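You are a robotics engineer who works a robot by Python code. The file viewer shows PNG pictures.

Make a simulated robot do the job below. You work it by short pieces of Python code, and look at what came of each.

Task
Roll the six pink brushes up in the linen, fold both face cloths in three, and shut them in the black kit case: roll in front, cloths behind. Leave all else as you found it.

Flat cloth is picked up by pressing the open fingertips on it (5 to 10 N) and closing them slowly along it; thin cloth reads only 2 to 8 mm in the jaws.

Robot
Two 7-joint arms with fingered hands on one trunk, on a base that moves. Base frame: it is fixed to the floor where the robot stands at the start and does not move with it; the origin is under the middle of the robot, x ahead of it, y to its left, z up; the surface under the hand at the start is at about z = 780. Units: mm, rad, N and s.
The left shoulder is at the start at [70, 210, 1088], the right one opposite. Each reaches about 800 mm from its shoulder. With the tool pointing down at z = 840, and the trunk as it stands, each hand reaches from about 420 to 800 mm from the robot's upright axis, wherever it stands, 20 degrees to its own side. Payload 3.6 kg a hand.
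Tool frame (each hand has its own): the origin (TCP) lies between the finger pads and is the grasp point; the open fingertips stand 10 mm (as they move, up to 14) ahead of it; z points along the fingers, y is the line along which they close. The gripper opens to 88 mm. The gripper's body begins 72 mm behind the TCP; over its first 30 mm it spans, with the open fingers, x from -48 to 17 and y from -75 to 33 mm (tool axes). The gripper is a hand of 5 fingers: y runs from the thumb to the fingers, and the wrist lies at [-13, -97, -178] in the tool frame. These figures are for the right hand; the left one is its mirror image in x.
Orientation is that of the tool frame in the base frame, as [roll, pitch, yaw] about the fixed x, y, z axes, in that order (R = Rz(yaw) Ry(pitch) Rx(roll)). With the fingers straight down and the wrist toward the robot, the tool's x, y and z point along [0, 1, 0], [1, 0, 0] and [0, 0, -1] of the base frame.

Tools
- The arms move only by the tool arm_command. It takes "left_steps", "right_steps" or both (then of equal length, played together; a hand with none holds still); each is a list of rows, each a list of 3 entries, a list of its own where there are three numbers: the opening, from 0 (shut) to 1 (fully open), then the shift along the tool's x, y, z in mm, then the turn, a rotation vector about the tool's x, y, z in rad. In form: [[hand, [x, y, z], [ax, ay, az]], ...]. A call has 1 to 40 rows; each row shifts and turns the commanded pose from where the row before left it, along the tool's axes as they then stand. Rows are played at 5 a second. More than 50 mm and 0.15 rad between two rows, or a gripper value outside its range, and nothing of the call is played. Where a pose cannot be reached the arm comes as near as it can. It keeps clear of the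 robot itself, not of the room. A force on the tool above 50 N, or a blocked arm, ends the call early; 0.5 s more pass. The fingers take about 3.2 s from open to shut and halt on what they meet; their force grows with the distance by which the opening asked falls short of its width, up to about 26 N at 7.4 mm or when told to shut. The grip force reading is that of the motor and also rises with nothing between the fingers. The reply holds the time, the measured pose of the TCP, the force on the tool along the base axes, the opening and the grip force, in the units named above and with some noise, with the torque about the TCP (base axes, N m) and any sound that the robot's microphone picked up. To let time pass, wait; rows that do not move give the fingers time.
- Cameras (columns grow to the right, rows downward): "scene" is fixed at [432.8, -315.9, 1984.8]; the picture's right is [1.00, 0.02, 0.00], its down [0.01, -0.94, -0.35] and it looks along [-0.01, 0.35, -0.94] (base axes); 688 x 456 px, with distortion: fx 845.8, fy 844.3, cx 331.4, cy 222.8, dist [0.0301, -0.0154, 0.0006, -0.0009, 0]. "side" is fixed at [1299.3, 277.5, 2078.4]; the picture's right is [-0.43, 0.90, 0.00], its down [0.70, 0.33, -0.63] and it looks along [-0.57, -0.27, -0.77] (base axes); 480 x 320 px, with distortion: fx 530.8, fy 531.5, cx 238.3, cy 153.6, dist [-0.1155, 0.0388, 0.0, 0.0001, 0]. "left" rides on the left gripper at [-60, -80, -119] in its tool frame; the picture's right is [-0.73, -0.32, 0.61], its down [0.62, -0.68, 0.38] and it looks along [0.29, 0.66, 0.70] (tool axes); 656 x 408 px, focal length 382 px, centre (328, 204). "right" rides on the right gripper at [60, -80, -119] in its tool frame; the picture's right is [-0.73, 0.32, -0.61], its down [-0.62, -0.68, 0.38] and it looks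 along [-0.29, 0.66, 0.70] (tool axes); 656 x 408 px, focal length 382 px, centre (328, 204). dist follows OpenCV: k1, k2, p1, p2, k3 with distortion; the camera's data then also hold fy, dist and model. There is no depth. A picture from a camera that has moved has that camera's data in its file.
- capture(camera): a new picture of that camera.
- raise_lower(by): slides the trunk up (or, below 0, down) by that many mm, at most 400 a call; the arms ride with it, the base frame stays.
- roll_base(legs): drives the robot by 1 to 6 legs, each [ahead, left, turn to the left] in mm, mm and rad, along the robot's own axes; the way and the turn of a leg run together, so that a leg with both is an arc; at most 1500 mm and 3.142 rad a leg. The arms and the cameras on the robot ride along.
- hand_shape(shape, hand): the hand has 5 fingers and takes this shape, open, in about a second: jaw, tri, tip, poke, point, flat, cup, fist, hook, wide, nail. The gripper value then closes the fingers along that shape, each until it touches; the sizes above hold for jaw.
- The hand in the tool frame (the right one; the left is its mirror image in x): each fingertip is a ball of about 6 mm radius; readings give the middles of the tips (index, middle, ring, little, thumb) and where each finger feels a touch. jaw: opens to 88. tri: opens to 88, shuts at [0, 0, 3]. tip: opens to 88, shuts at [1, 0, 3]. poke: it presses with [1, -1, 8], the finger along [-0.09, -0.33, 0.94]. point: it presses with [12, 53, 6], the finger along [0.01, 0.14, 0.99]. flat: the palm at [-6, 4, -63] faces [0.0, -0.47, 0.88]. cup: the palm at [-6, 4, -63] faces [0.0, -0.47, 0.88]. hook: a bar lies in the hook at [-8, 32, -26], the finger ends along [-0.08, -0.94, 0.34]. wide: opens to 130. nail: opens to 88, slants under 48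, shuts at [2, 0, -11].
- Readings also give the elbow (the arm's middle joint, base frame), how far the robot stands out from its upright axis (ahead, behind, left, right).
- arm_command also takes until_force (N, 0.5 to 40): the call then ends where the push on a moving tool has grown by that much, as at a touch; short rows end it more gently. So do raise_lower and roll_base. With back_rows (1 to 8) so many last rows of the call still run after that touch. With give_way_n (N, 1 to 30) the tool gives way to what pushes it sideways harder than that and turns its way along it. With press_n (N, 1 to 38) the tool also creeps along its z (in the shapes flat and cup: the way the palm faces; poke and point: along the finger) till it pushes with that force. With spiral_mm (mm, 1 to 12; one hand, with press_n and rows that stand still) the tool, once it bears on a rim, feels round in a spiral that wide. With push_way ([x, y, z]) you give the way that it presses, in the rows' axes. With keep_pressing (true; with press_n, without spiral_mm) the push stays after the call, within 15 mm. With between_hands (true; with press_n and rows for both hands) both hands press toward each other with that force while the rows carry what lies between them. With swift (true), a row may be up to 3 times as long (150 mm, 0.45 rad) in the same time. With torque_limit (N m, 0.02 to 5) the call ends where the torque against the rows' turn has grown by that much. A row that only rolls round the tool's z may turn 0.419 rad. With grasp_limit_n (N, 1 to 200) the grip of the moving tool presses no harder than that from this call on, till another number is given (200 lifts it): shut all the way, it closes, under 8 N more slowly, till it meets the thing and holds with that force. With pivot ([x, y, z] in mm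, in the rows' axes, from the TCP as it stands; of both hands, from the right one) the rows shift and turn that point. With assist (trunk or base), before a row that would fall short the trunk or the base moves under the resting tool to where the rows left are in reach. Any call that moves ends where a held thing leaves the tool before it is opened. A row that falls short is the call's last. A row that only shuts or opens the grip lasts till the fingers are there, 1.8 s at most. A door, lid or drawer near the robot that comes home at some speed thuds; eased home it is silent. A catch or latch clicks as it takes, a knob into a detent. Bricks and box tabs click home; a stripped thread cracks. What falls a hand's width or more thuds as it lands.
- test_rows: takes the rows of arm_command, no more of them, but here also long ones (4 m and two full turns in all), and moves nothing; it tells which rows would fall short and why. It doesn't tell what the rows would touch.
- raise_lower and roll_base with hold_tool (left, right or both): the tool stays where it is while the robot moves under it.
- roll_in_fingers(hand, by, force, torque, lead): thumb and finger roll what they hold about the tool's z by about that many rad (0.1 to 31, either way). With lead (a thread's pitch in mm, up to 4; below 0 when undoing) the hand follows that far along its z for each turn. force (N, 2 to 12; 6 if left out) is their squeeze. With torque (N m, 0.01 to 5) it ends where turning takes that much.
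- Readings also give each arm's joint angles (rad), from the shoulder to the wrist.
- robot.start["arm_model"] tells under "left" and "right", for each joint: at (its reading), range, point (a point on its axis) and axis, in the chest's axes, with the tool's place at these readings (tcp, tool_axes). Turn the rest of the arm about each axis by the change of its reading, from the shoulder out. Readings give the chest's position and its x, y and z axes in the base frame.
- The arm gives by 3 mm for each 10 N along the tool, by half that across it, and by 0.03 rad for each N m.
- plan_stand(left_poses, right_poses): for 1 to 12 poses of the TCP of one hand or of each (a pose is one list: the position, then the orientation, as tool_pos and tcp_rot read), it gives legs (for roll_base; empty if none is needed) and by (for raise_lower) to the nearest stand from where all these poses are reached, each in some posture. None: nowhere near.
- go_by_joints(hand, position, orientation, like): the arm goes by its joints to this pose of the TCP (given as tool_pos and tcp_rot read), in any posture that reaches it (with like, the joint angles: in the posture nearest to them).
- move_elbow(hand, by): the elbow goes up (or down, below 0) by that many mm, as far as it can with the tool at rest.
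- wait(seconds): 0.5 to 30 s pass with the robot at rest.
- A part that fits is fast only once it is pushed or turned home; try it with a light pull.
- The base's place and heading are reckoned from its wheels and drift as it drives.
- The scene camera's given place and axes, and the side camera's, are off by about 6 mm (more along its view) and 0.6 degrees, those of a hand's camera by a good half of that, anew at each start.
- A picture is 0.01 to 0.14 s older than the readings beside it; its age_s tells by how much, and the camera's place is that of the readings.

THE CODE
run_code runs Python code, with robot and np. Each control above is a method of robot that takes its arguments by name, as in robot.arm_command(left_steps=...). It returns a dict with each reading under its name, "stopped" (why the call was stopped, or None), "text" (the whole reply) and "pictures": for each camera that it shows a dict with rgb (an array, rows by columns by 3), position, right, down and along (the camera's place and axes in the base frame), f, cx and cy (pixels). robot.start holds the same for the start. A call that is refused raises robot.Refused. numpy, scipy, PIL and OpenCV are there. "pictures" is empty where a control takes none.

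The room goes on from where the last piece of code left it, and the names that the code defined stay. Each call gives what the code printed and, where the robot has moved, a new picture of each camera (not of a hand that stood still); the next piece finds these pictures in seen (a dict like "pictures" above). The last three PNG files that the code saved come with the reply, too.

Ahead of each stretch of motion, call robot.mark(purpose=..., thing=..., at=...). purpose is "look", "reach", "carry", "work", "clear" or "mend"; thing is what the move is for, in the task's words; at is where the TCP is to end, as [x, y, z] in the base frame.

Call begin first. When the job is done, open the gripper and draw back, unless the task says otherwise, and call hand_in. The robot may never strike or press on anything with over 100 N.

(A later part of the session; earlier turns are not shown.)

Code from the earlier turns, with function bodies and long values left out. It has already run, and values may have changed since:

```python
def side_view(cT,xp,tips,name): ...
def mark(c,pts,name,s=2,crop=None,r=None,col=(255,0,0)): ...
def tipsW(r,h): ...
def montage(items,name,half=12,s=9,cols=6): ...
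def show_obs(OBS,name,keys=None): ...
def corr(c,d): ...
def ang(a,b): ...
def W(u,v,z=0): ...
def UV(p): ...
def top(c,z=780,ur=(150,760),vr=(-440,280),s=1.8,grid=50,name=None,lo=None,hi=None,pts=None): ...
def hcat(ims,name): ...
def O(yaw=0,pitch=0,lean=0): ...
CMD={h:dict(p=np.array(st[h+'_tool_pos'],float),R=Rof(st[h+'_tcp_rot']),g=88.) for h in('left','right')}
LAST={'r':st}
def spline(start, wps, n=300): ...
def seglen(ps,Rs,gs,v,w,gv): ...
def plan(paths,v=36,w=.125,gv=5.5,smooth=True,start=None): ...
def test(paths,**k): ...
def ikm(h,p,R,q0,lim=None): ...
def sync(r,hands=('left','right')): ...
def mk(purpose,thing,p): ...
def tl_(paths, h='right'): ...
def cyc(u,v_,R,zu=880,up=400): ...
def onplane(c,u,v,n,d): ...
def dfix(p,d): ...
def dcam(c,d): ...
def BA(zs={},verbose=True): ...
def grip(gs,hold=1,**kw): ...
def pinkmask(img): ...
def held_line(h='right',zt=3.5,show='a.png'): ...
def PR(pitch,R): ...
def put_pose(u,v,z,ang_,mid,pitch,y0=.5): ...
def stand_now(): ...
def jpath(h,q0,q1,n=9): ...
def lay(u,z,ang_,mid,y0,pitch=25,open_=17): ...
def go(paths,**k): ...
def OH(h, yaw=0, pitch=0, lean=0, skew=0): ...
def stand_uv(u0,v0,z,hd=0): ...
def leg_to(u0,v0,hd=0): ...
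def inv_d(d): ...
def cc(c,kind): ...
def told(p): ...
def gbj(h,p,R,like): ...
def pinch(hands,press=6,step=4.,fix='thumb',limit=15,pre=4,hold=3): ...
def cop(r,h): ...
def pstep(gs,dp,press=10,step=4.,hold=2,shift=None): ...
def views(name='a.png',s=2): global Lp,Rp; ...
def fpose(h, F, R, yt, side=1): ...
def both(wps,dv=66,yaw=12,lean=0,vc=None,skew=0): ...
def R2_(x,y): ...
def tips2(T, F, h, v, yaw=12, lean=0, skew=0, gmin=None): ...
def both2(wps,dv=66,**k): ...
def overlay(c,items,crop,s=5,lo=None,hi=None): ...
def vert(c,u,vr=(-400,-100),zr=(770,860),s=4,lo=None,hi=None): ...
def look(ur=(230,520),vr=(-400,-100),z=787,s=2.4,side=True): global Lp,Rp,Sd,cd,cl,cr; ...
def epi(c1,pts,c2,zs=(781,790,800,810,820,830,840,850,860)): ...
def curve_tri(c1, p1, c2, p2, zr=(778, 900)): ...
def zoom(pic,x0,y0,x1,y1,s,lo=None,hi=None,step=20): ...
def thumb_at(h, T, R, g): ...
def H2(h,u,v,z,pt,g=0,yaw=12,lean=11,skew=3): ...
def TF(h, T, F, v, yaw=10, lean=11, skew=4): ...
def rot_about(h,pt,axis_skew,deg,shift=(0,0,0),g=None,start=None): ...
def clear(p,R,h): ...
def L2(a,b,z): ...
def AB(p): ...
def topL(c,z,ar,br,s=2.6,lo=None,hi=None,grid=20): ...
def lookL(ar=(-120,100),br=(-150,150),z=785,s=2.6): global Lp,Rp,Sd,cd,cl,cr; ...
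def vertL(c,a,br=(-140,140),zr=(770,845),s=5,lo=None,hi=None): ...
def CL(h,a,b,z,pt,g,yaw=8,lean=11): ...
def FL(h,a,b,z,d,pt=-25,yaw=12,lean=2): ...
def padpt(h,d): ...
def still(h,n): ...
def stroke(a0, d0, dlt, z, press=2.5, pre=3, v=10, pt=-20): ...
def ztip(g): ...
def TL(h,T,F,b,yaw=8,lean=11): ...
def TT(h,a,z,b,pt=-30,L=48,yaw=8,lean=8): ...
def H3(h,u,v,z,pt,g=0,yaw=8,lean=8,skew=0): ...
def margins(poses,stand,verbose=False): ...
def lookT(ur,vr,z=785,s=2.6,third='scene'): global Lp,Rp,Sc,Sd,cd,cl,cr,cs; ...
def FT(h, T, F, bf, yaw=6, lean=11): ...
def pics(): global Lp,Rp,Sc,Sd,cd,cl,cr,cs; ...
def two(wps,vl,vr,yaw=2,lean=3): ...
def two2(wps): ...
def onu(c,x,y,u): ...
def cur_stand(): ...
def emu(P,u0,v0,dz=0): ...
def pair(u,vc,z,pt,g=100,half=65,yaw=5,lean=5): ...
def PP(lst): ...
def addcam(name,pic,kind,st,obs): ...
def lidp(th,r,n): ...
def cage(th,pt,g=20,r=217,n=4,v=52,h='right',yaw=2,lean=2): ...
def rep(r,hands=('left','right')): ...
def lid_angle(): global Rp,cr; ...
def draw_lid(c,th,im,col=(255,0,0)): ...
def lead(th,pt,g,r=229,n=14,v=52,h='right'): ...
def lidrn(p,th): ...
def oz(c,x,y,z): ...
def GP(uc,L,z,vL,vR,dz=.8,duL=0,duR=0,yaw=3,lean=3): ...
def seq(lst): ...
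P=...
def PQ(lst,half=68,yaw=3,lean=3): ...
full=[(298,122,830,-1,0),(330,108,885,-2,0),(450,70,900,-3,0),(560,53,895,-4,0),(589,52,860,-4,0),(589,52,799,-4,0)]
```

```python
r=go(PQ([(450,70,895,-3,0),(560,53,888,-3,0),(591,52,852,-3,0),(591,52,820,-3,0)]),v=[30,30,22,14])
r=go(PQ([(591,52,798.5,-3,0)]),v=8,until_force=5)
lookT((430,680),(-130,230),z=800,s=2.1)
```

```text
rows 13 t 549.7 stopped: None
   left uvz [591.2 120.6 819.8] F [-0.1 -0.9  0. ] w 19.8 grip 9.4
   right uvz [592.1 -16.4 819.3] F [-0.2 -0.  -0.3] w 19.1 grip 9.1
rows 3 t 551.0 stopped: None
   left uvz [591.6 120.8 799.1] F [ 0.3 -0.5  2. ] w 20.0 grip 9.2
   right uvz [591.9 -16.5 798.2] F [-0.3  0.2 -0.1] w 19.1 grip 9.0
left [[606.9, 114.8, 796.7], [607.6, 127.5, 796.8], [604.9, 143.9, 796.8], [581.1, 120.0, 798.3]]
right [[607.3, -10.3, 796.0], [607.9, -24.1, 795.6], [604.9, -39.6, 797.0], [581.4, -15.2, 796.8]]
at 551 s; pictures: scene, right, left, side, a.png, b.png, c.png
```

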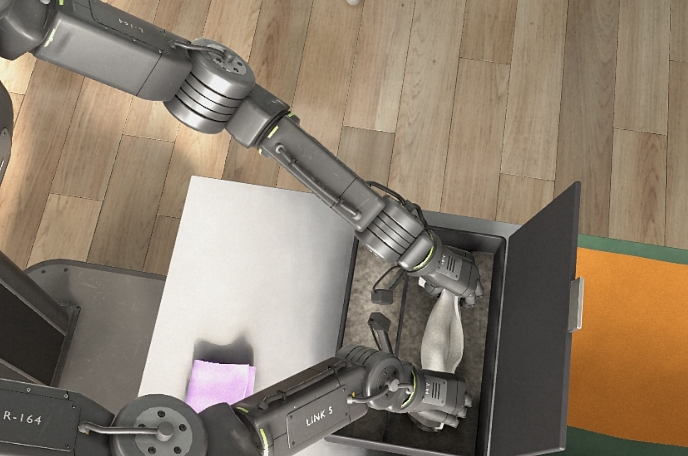

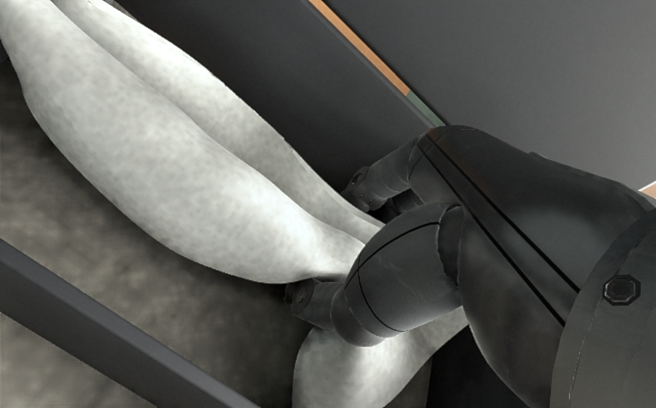

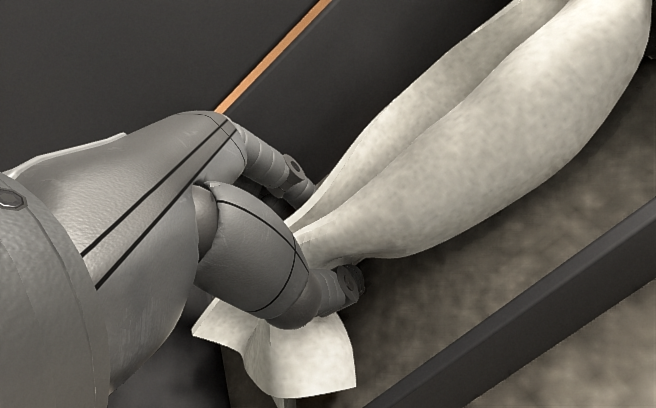

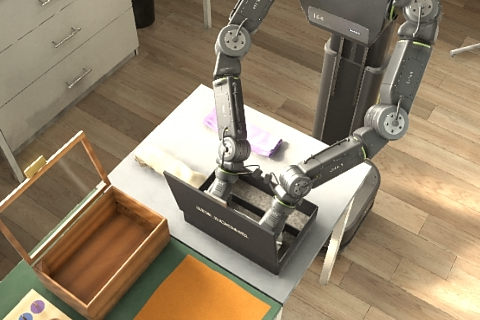

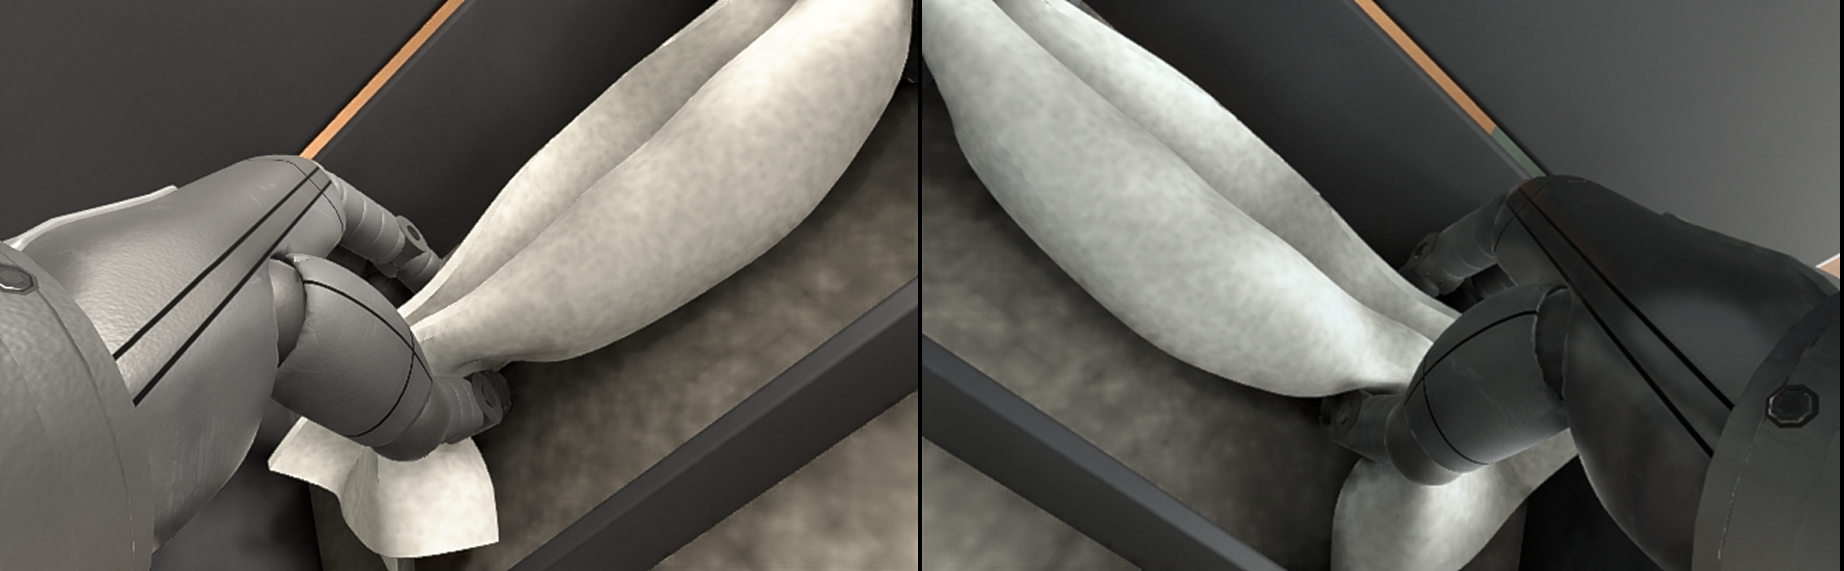

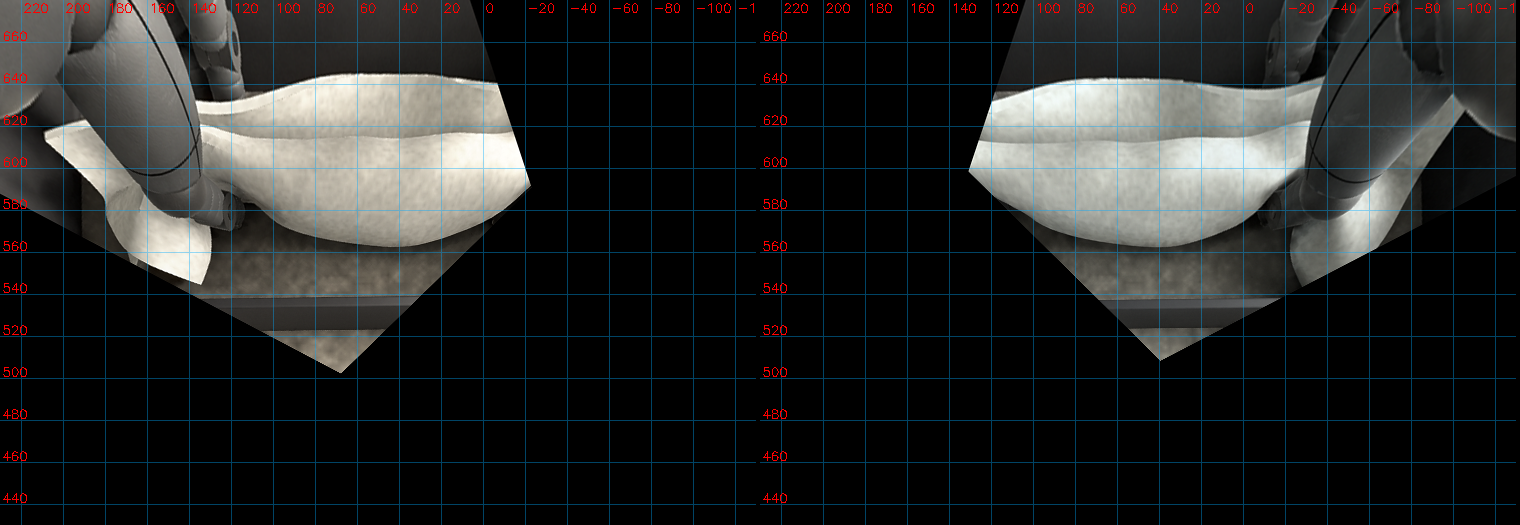

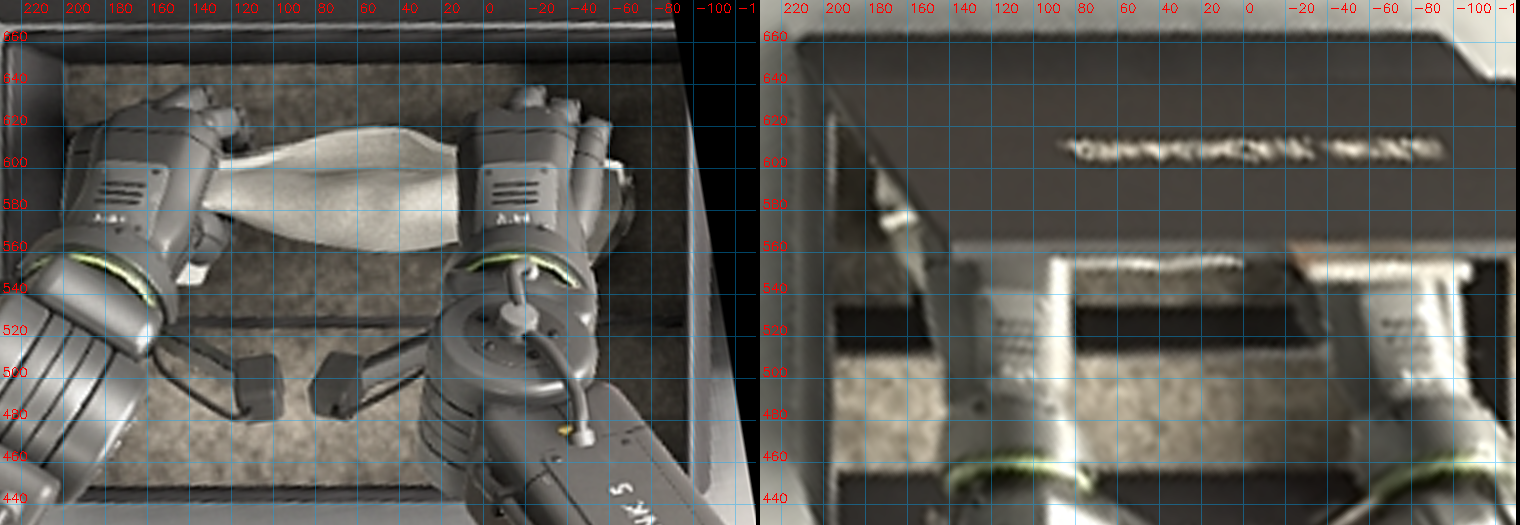

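```python
for h in CMD: CMD[h]['g']=20
mk('clear','white face cloth',W(585,120,880))
try:
    r=go(PQ([(591,52,801,-2,45),(590,52,803,-2,78),(590,52,835,-2,80),(580,50,885,-3,80)]),v=[10,10,14,24],gv=7)
except RuntimeError as e: print(e)
lookT((430,680),(-130,230),z=803,s=2.1)
```

```text
rows 13 t 555.2 stopped: None
   left uvz [580.3 119.2 884.8] F [-0.1 -0.3 -0.3] w 79.4 grip 0.1
   right uvz [580.6 -19.  884.3] F [-0.8 -0.6 -0.5] w 78.9 grip 0.0
left [[624.9, 111.9, 883.3], [626.7, 125.9, 884.3], [627.6, 140.4, 885.6], [534.8, 121.3, 880.8]]
right [[625.8, -10.7, 883.7], [625.9, -26.6, 882.9], [627.8, -40.1, 884.6], [534.8, -21.2, 879.7]]
at 555 s; pictures: scene, right, left, side, a.png, b.png, c.png
```

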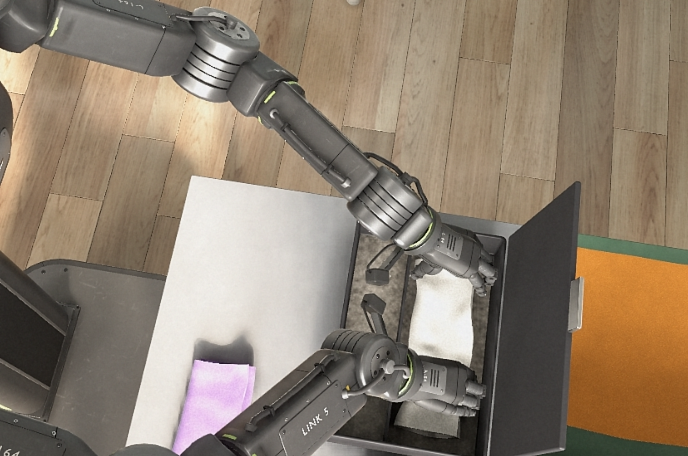

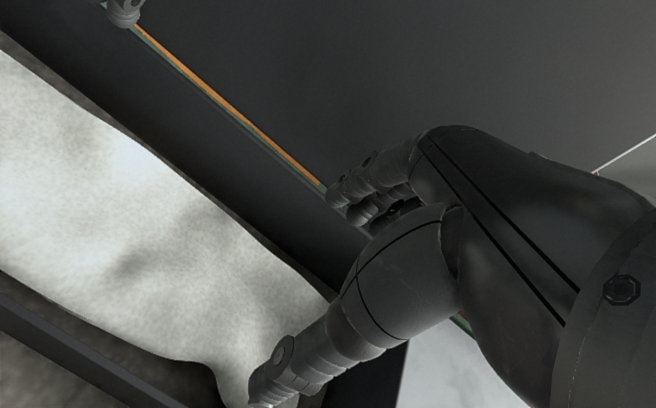

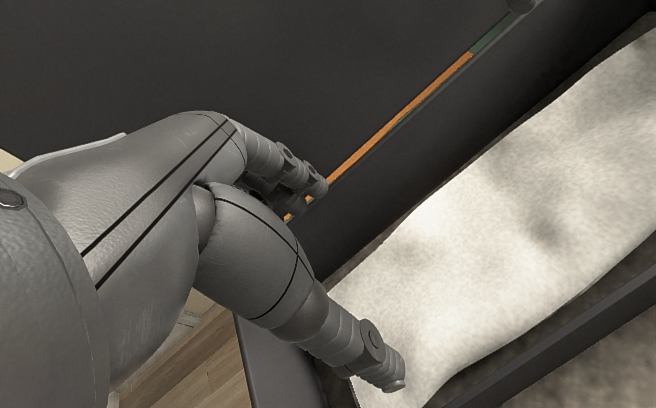

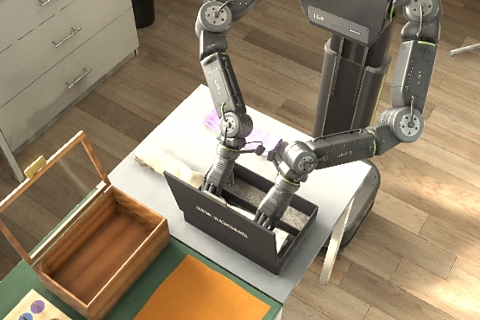

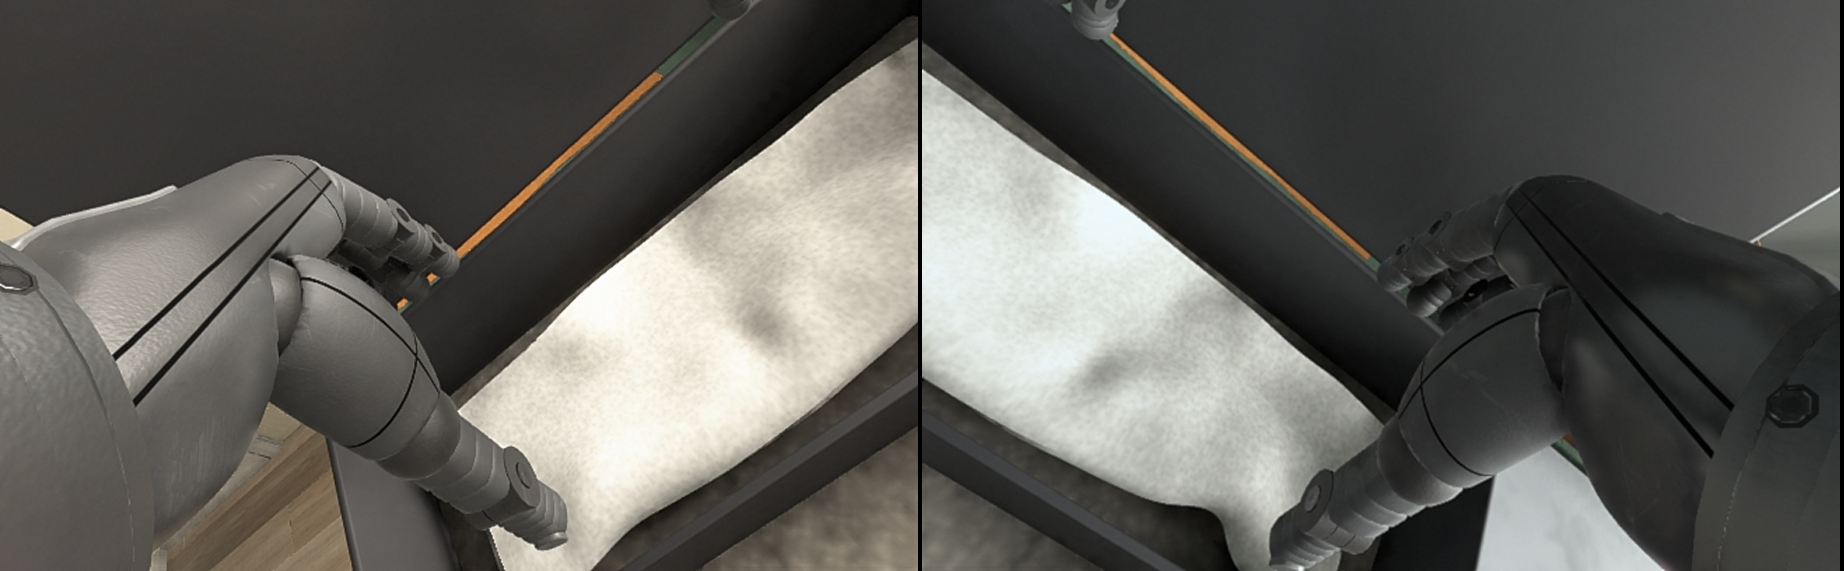

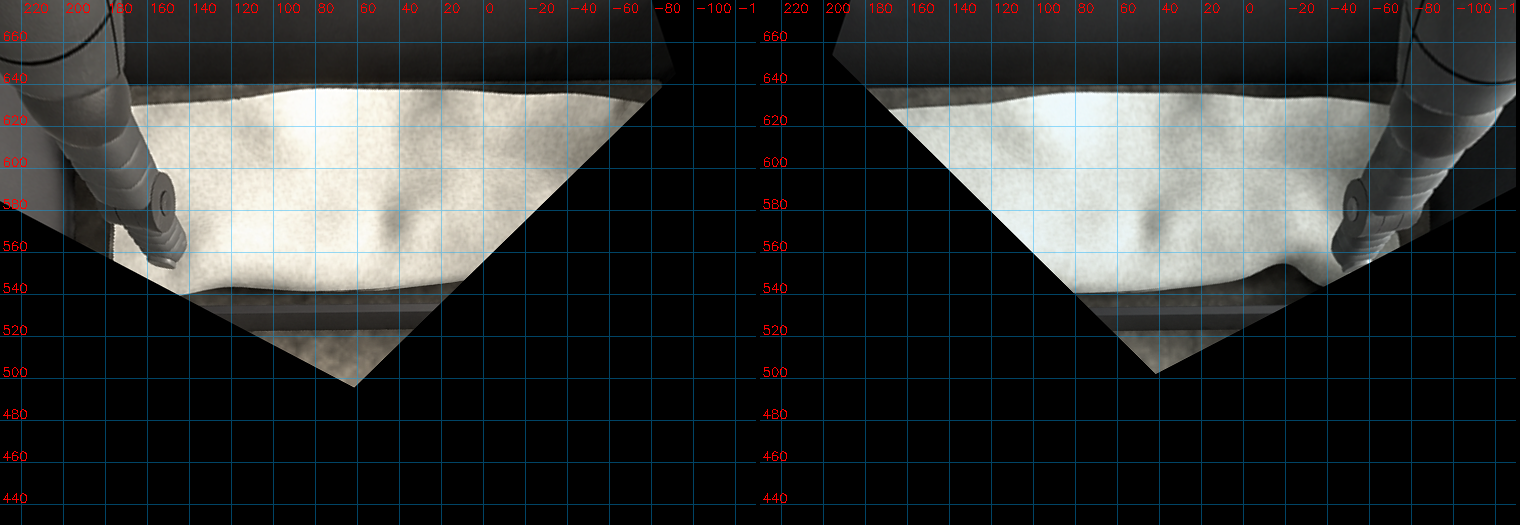

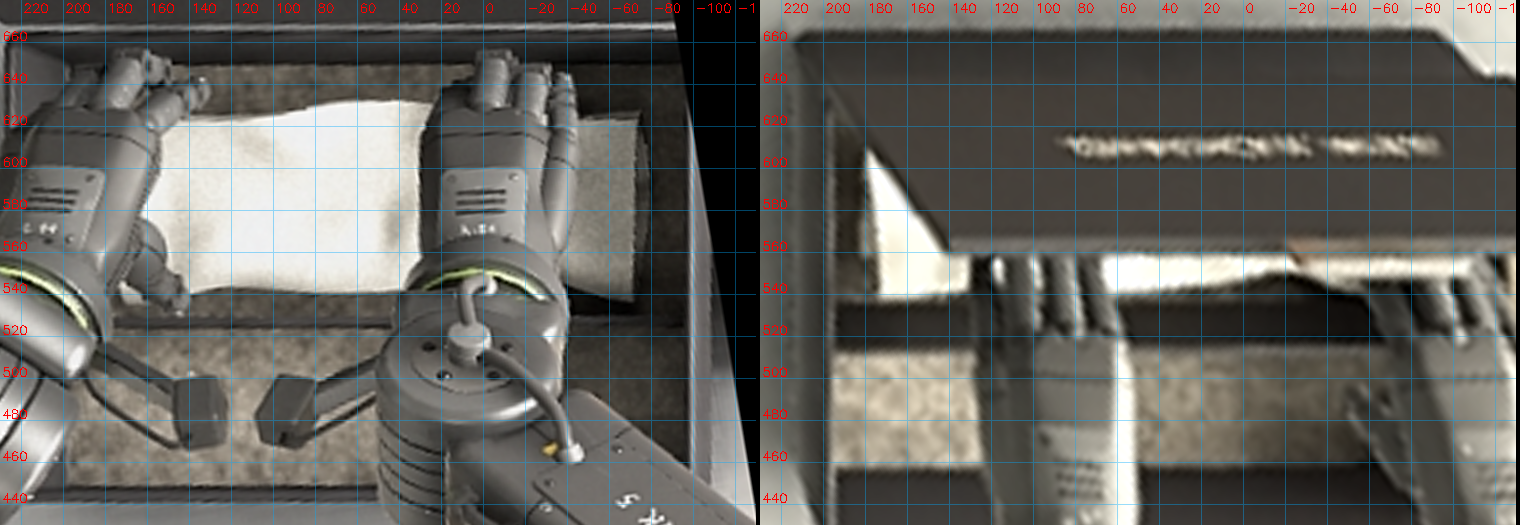

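```python
P=PQ([(480,5,897,-3,95),(360,-105,892,-2,110),(292,-150,850,-1,112)],lean=4)
t=test({h:P[h]+PQ([(290,-150,790,0,112)])[h] for h in P});print(t[:300])
mk('reach','purple face cloth',W(290,-82,790))
r=go(P,v=[36,40,28])
lookT((200,400),(-320,10),z=795,s=2.2)
print(r['left_elbow'],r['right_elbow'],r['left_joint angles'],r['right_joint angles'])
```

```text
every row is in reach
left fingertips at the last pose, as now bent (base frame): [[319.0, -136.0, 786.0], [322.0, -123.0, 785.0], [325.0, -108.0, 787.0], [325.0, -96.0, 801.0], [230.0, -114.0, 787.0]]
right fingertips at the last pose, as now bent (base frame): [[301.0, -257.0, 786.0], [299.0, -272
rows 11 t 558.9 stopped: None
   left uvz [292.2 -82.6 849.2] F [-0.  -0.4  0.1] w 112.0 grip 0.0
   right uvz [ 292.2 -219.1  848.7] F [-1.1 -1.2  0. ] w 106.3 grip 0.1
left [[353.8, -90.4, 855.9], [353.8, -75.0, 853.8], [356.4, -62.6, 856.1], [230.0, -79.5, 854.0]]
right [[352.9, -211.6, 853.0], [354.2, -225.8, 852.8], [356.3, -239.0, 855.5], [229.5, -223.1, 853.0]]
[316.0, 137.0, 1169.0] [42.0, -487.0, 1191.0] [1.354, -0.072, -2.173, 1.854, 0.532, -1.417, 2.265] [1.196, 1.237, -2.122, 2.29, -0.014, -0.92, 1.761]
at 559 s; pictures: scene, right, left, side, a.png, b.png, c.png
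```

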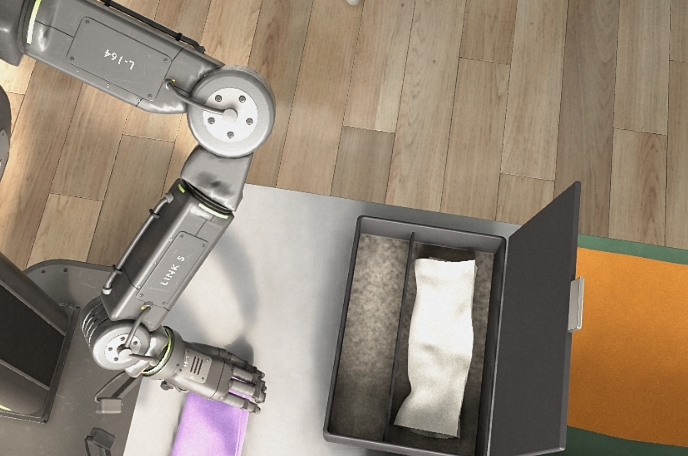

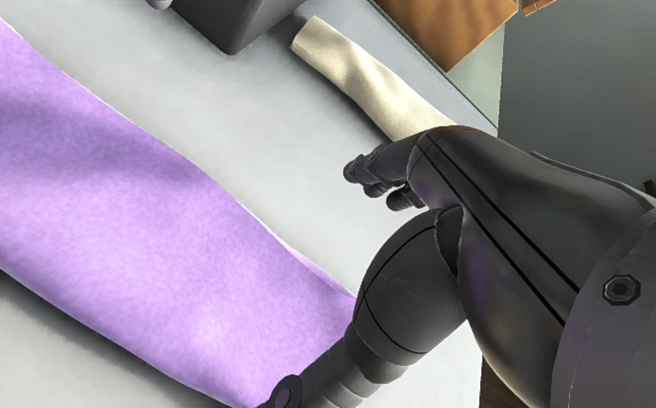

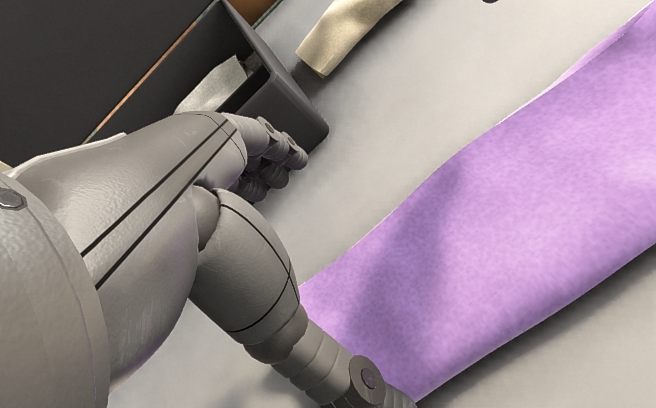

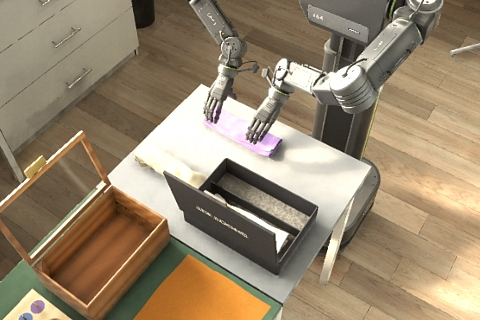

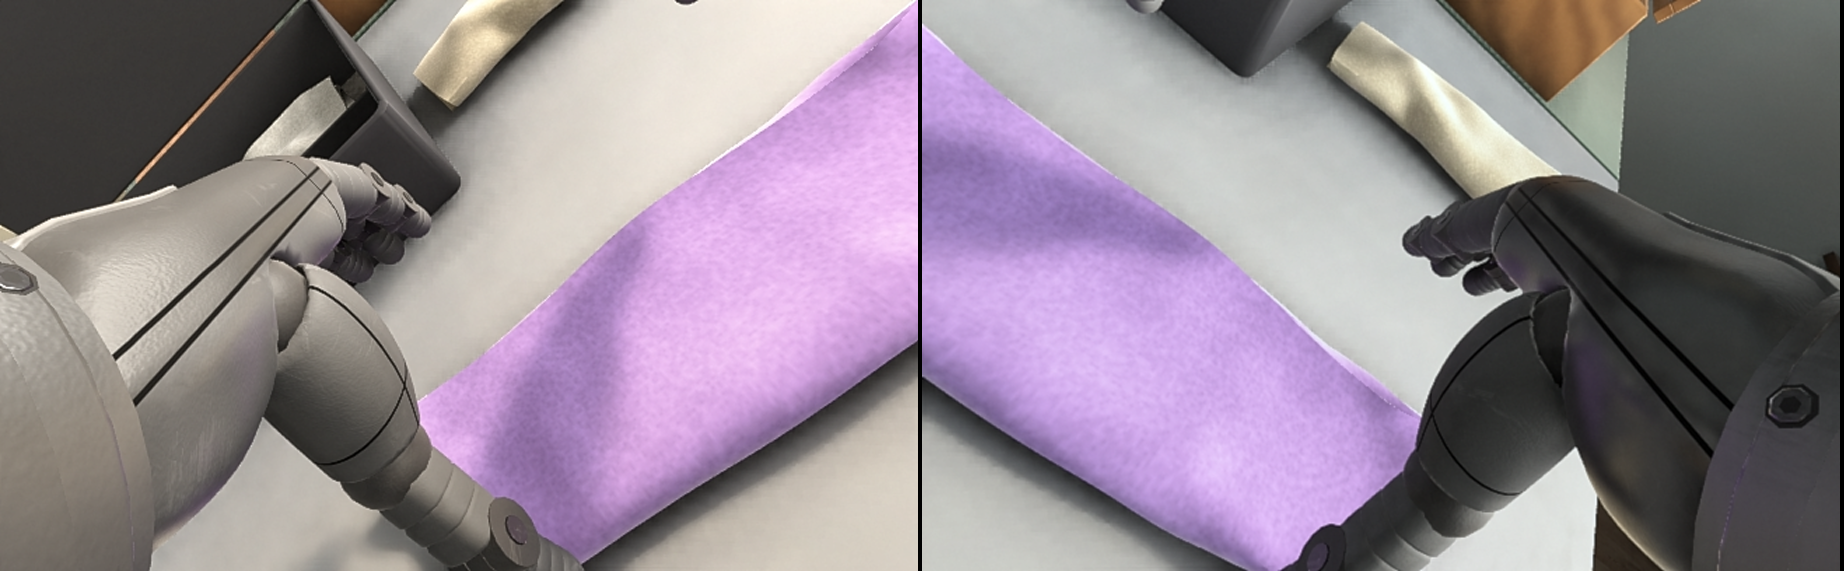

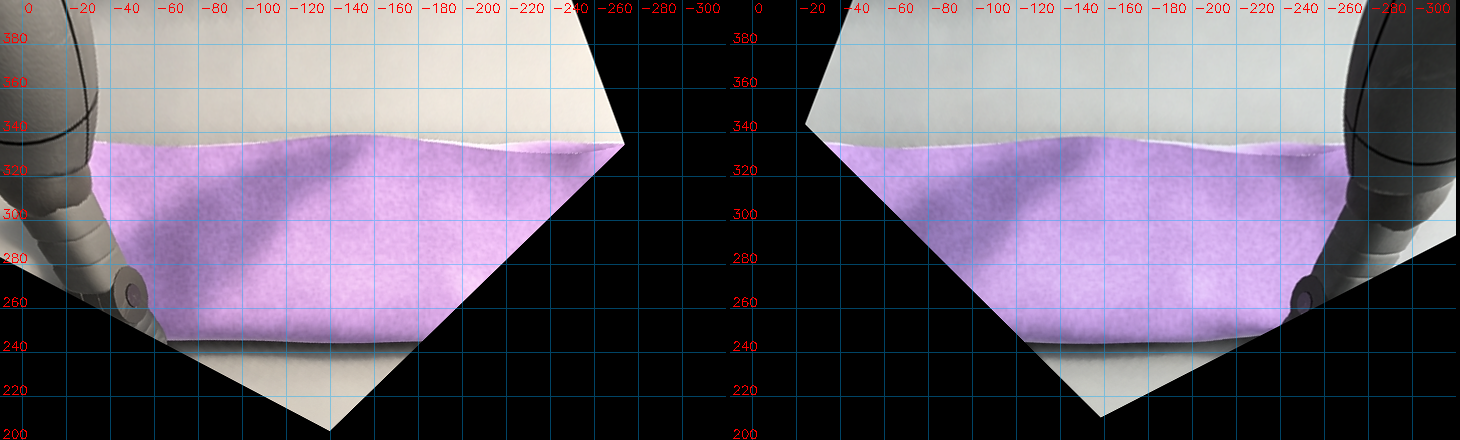

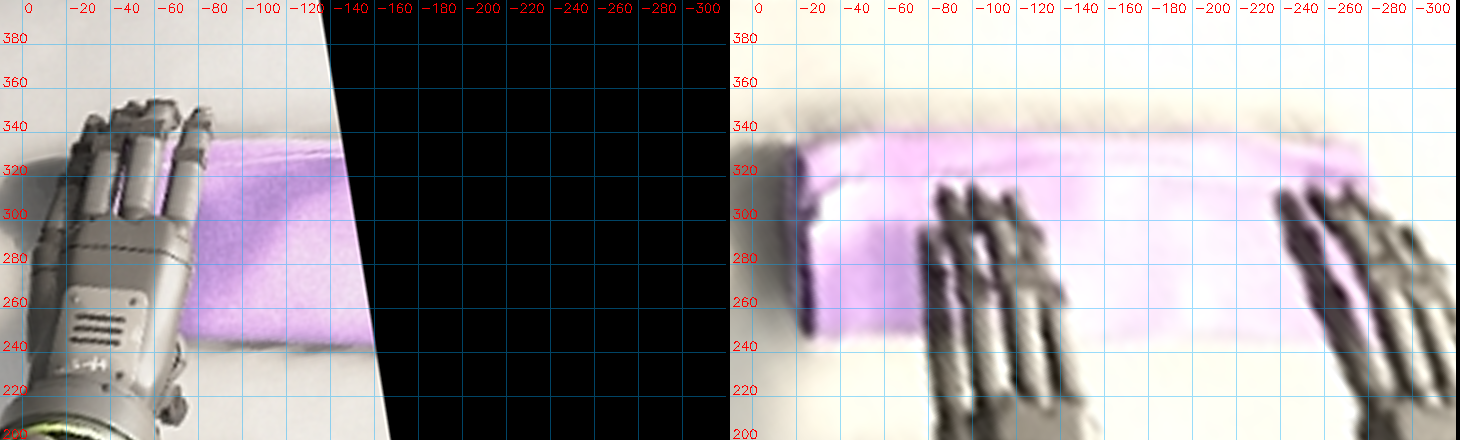

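```python
P=seq([GP(290.5,120,812,-79,-221),GP(290.5,117,788.4,-79,-221)])
r=go(P,v=[24,12],gv=7,grasp_limit_n=9)
P=seq([GP(290.5,100,788.2,-80,-220),GP(290.5,60,788.2,-80,-220),GP(290.5,34,788.2,-81,-219,dz=.4)])
for h in P: P[h].append((P[h][-1][0],P[h][-1][1],0))
r=go(P,v=8,gv=6.5,grasp_limit_n=9,hold=2)
lookT((200,400),(-320,10),z=800,s=2.2)
```

```text
rows 4 t 560.4 stopped: None
   left uvz [290.6 -82.1 785.3] F [-0.1 -0.1  0.1] w 105.8 grip 0.1
   right uvz [ 290.2 -218.6  784.9] F [-0.8 -0.8 -0.5] w 101.7 grip 0.1
rows 19 t 566.5 stopped: None
   left uvz [290.6 -82.4 791. ] F [ 0.4 -0.4  0.6] w 19.6 grip 9.4
   right uvz [ 290.1 -218.8  790.6] F [-0.5 -0.7  0.9] w 14.7 grip 9.1
left [[306.8, -88.4, 788.5], [307.1, -74.9, 788.2], [303.7, -60.5, 788.6], [278.5, -83.5, 789.9]]
right [[301.0, -213.0, 787.4], [303.1, -226.9, 787.7], [299.3, -241.3, 788.8], [279.5, -216.9, 789.0]]
at 567 s; pictures: scene, right, left, side, a.png, b.png, c.png
```

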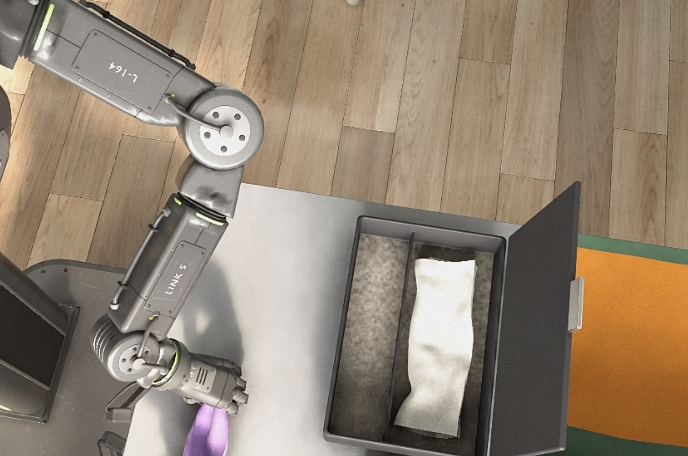

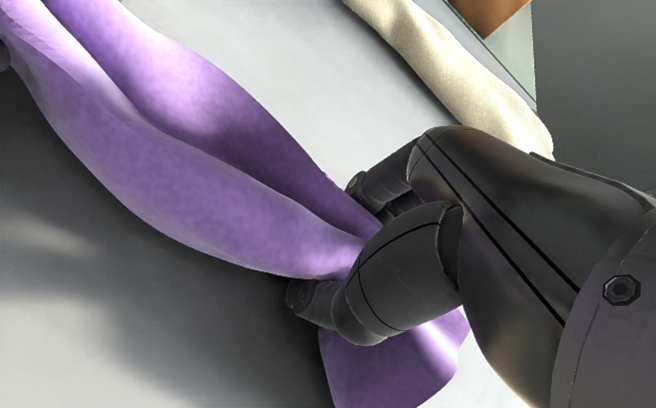

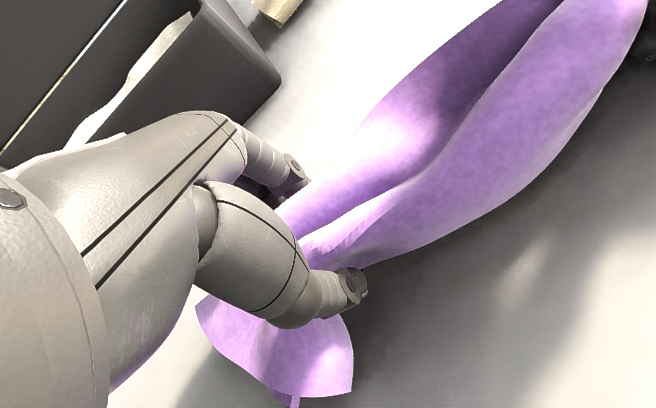

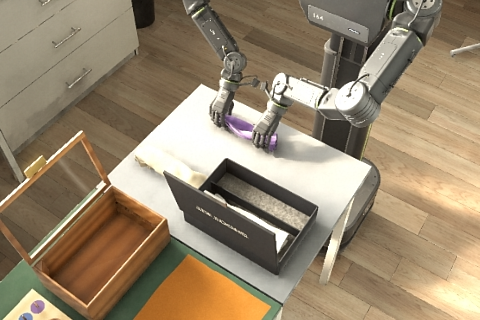

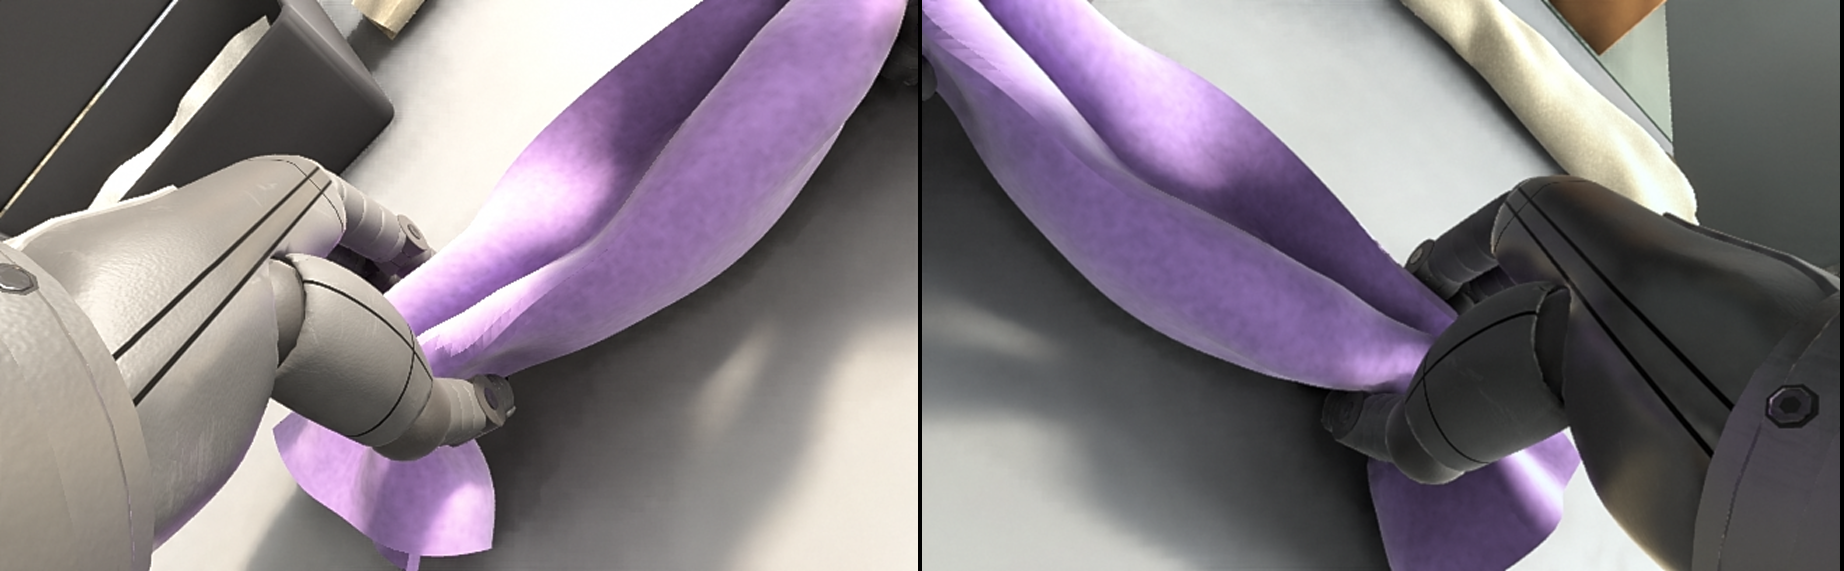

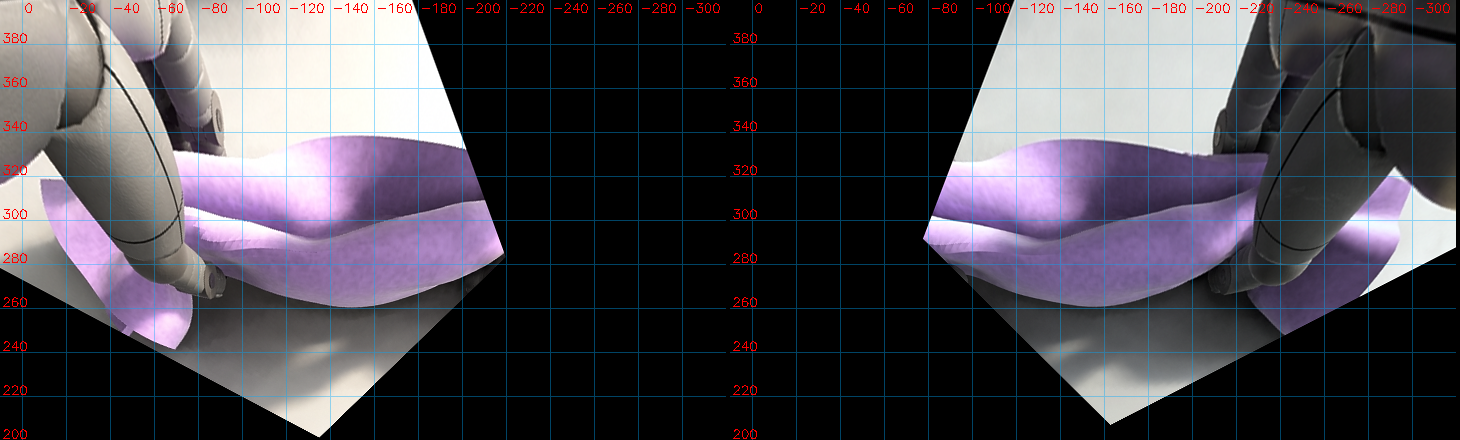

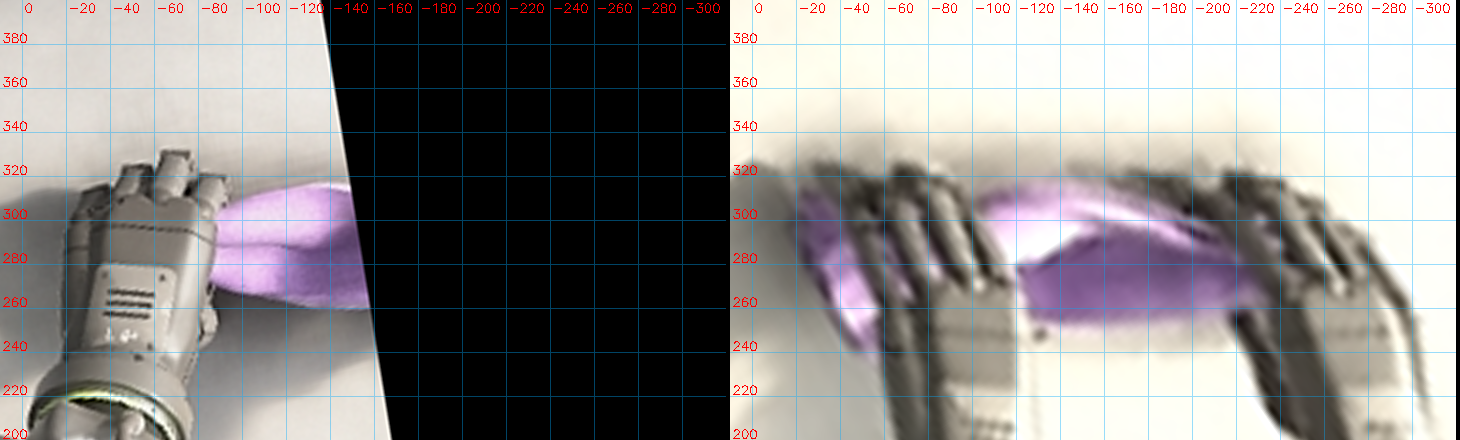

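```python
sync(LAST['r'])
for h in CMD: CMD[h]['g']=0
full=[(294,-147,830,-1,0),(325,-120,885,-2,0),(450,0,898,-3,0),(560,48,890,-3,0),(591,52,858,-3,0),(591,52,835,-3,0)]
print(test(PQ(full))[:120])
mk('carry','purple face cloth',W(591,120,819))
r=go(PQ(full),v=[14,24,32,30,22,14])
r=go(PQ([(591,52,818,-3,0)]),v=8,until_force=4)
lookT((430,680),(-130,230),z=820,s=2.1)
```

```text
every row is in reach
left fingertips at the last pose, as now bent (base frame): [[617.0, 27.0, 831.0], [620.0, 41.0, 8
rows 19 t 570.9 stopped: None
   left uvz [591.1 122.7 833.2] F [-0.1 -1.9  0.5] w 15.6 grip 8.9
   right uvz [591.1 -14.1 835.2] F [-0.5  0.3 -0.7] w 12.2 grip 9.6
  !! left off by 3.3
rows 3 t 573.0 stopped: None
   left uvz [591.  122.3 816. ] F [ 0.2 -1.9  0.5] w 15.6 grip 9.4
   right uvz [591.1 -14.9 818.5] F [-0.4  1.1 -0.3] w 12.2 grip 8.5
  !! left off by 3.0
left [[606.0, 116.3, 813.1], [605.7, 131.3, 814.3], [602.4, 144.9, 813.7], [580.4, 121.1, 813.8]]
right [[602.1, -9.1, 815.7], [604.0, -22.4, 815.7], [599.6, -37.7, 816.5], [582.0, -13.7, 816.1]]
at 573 s; pictures: scene, right, left, side, a.png, b.png, c.png
```

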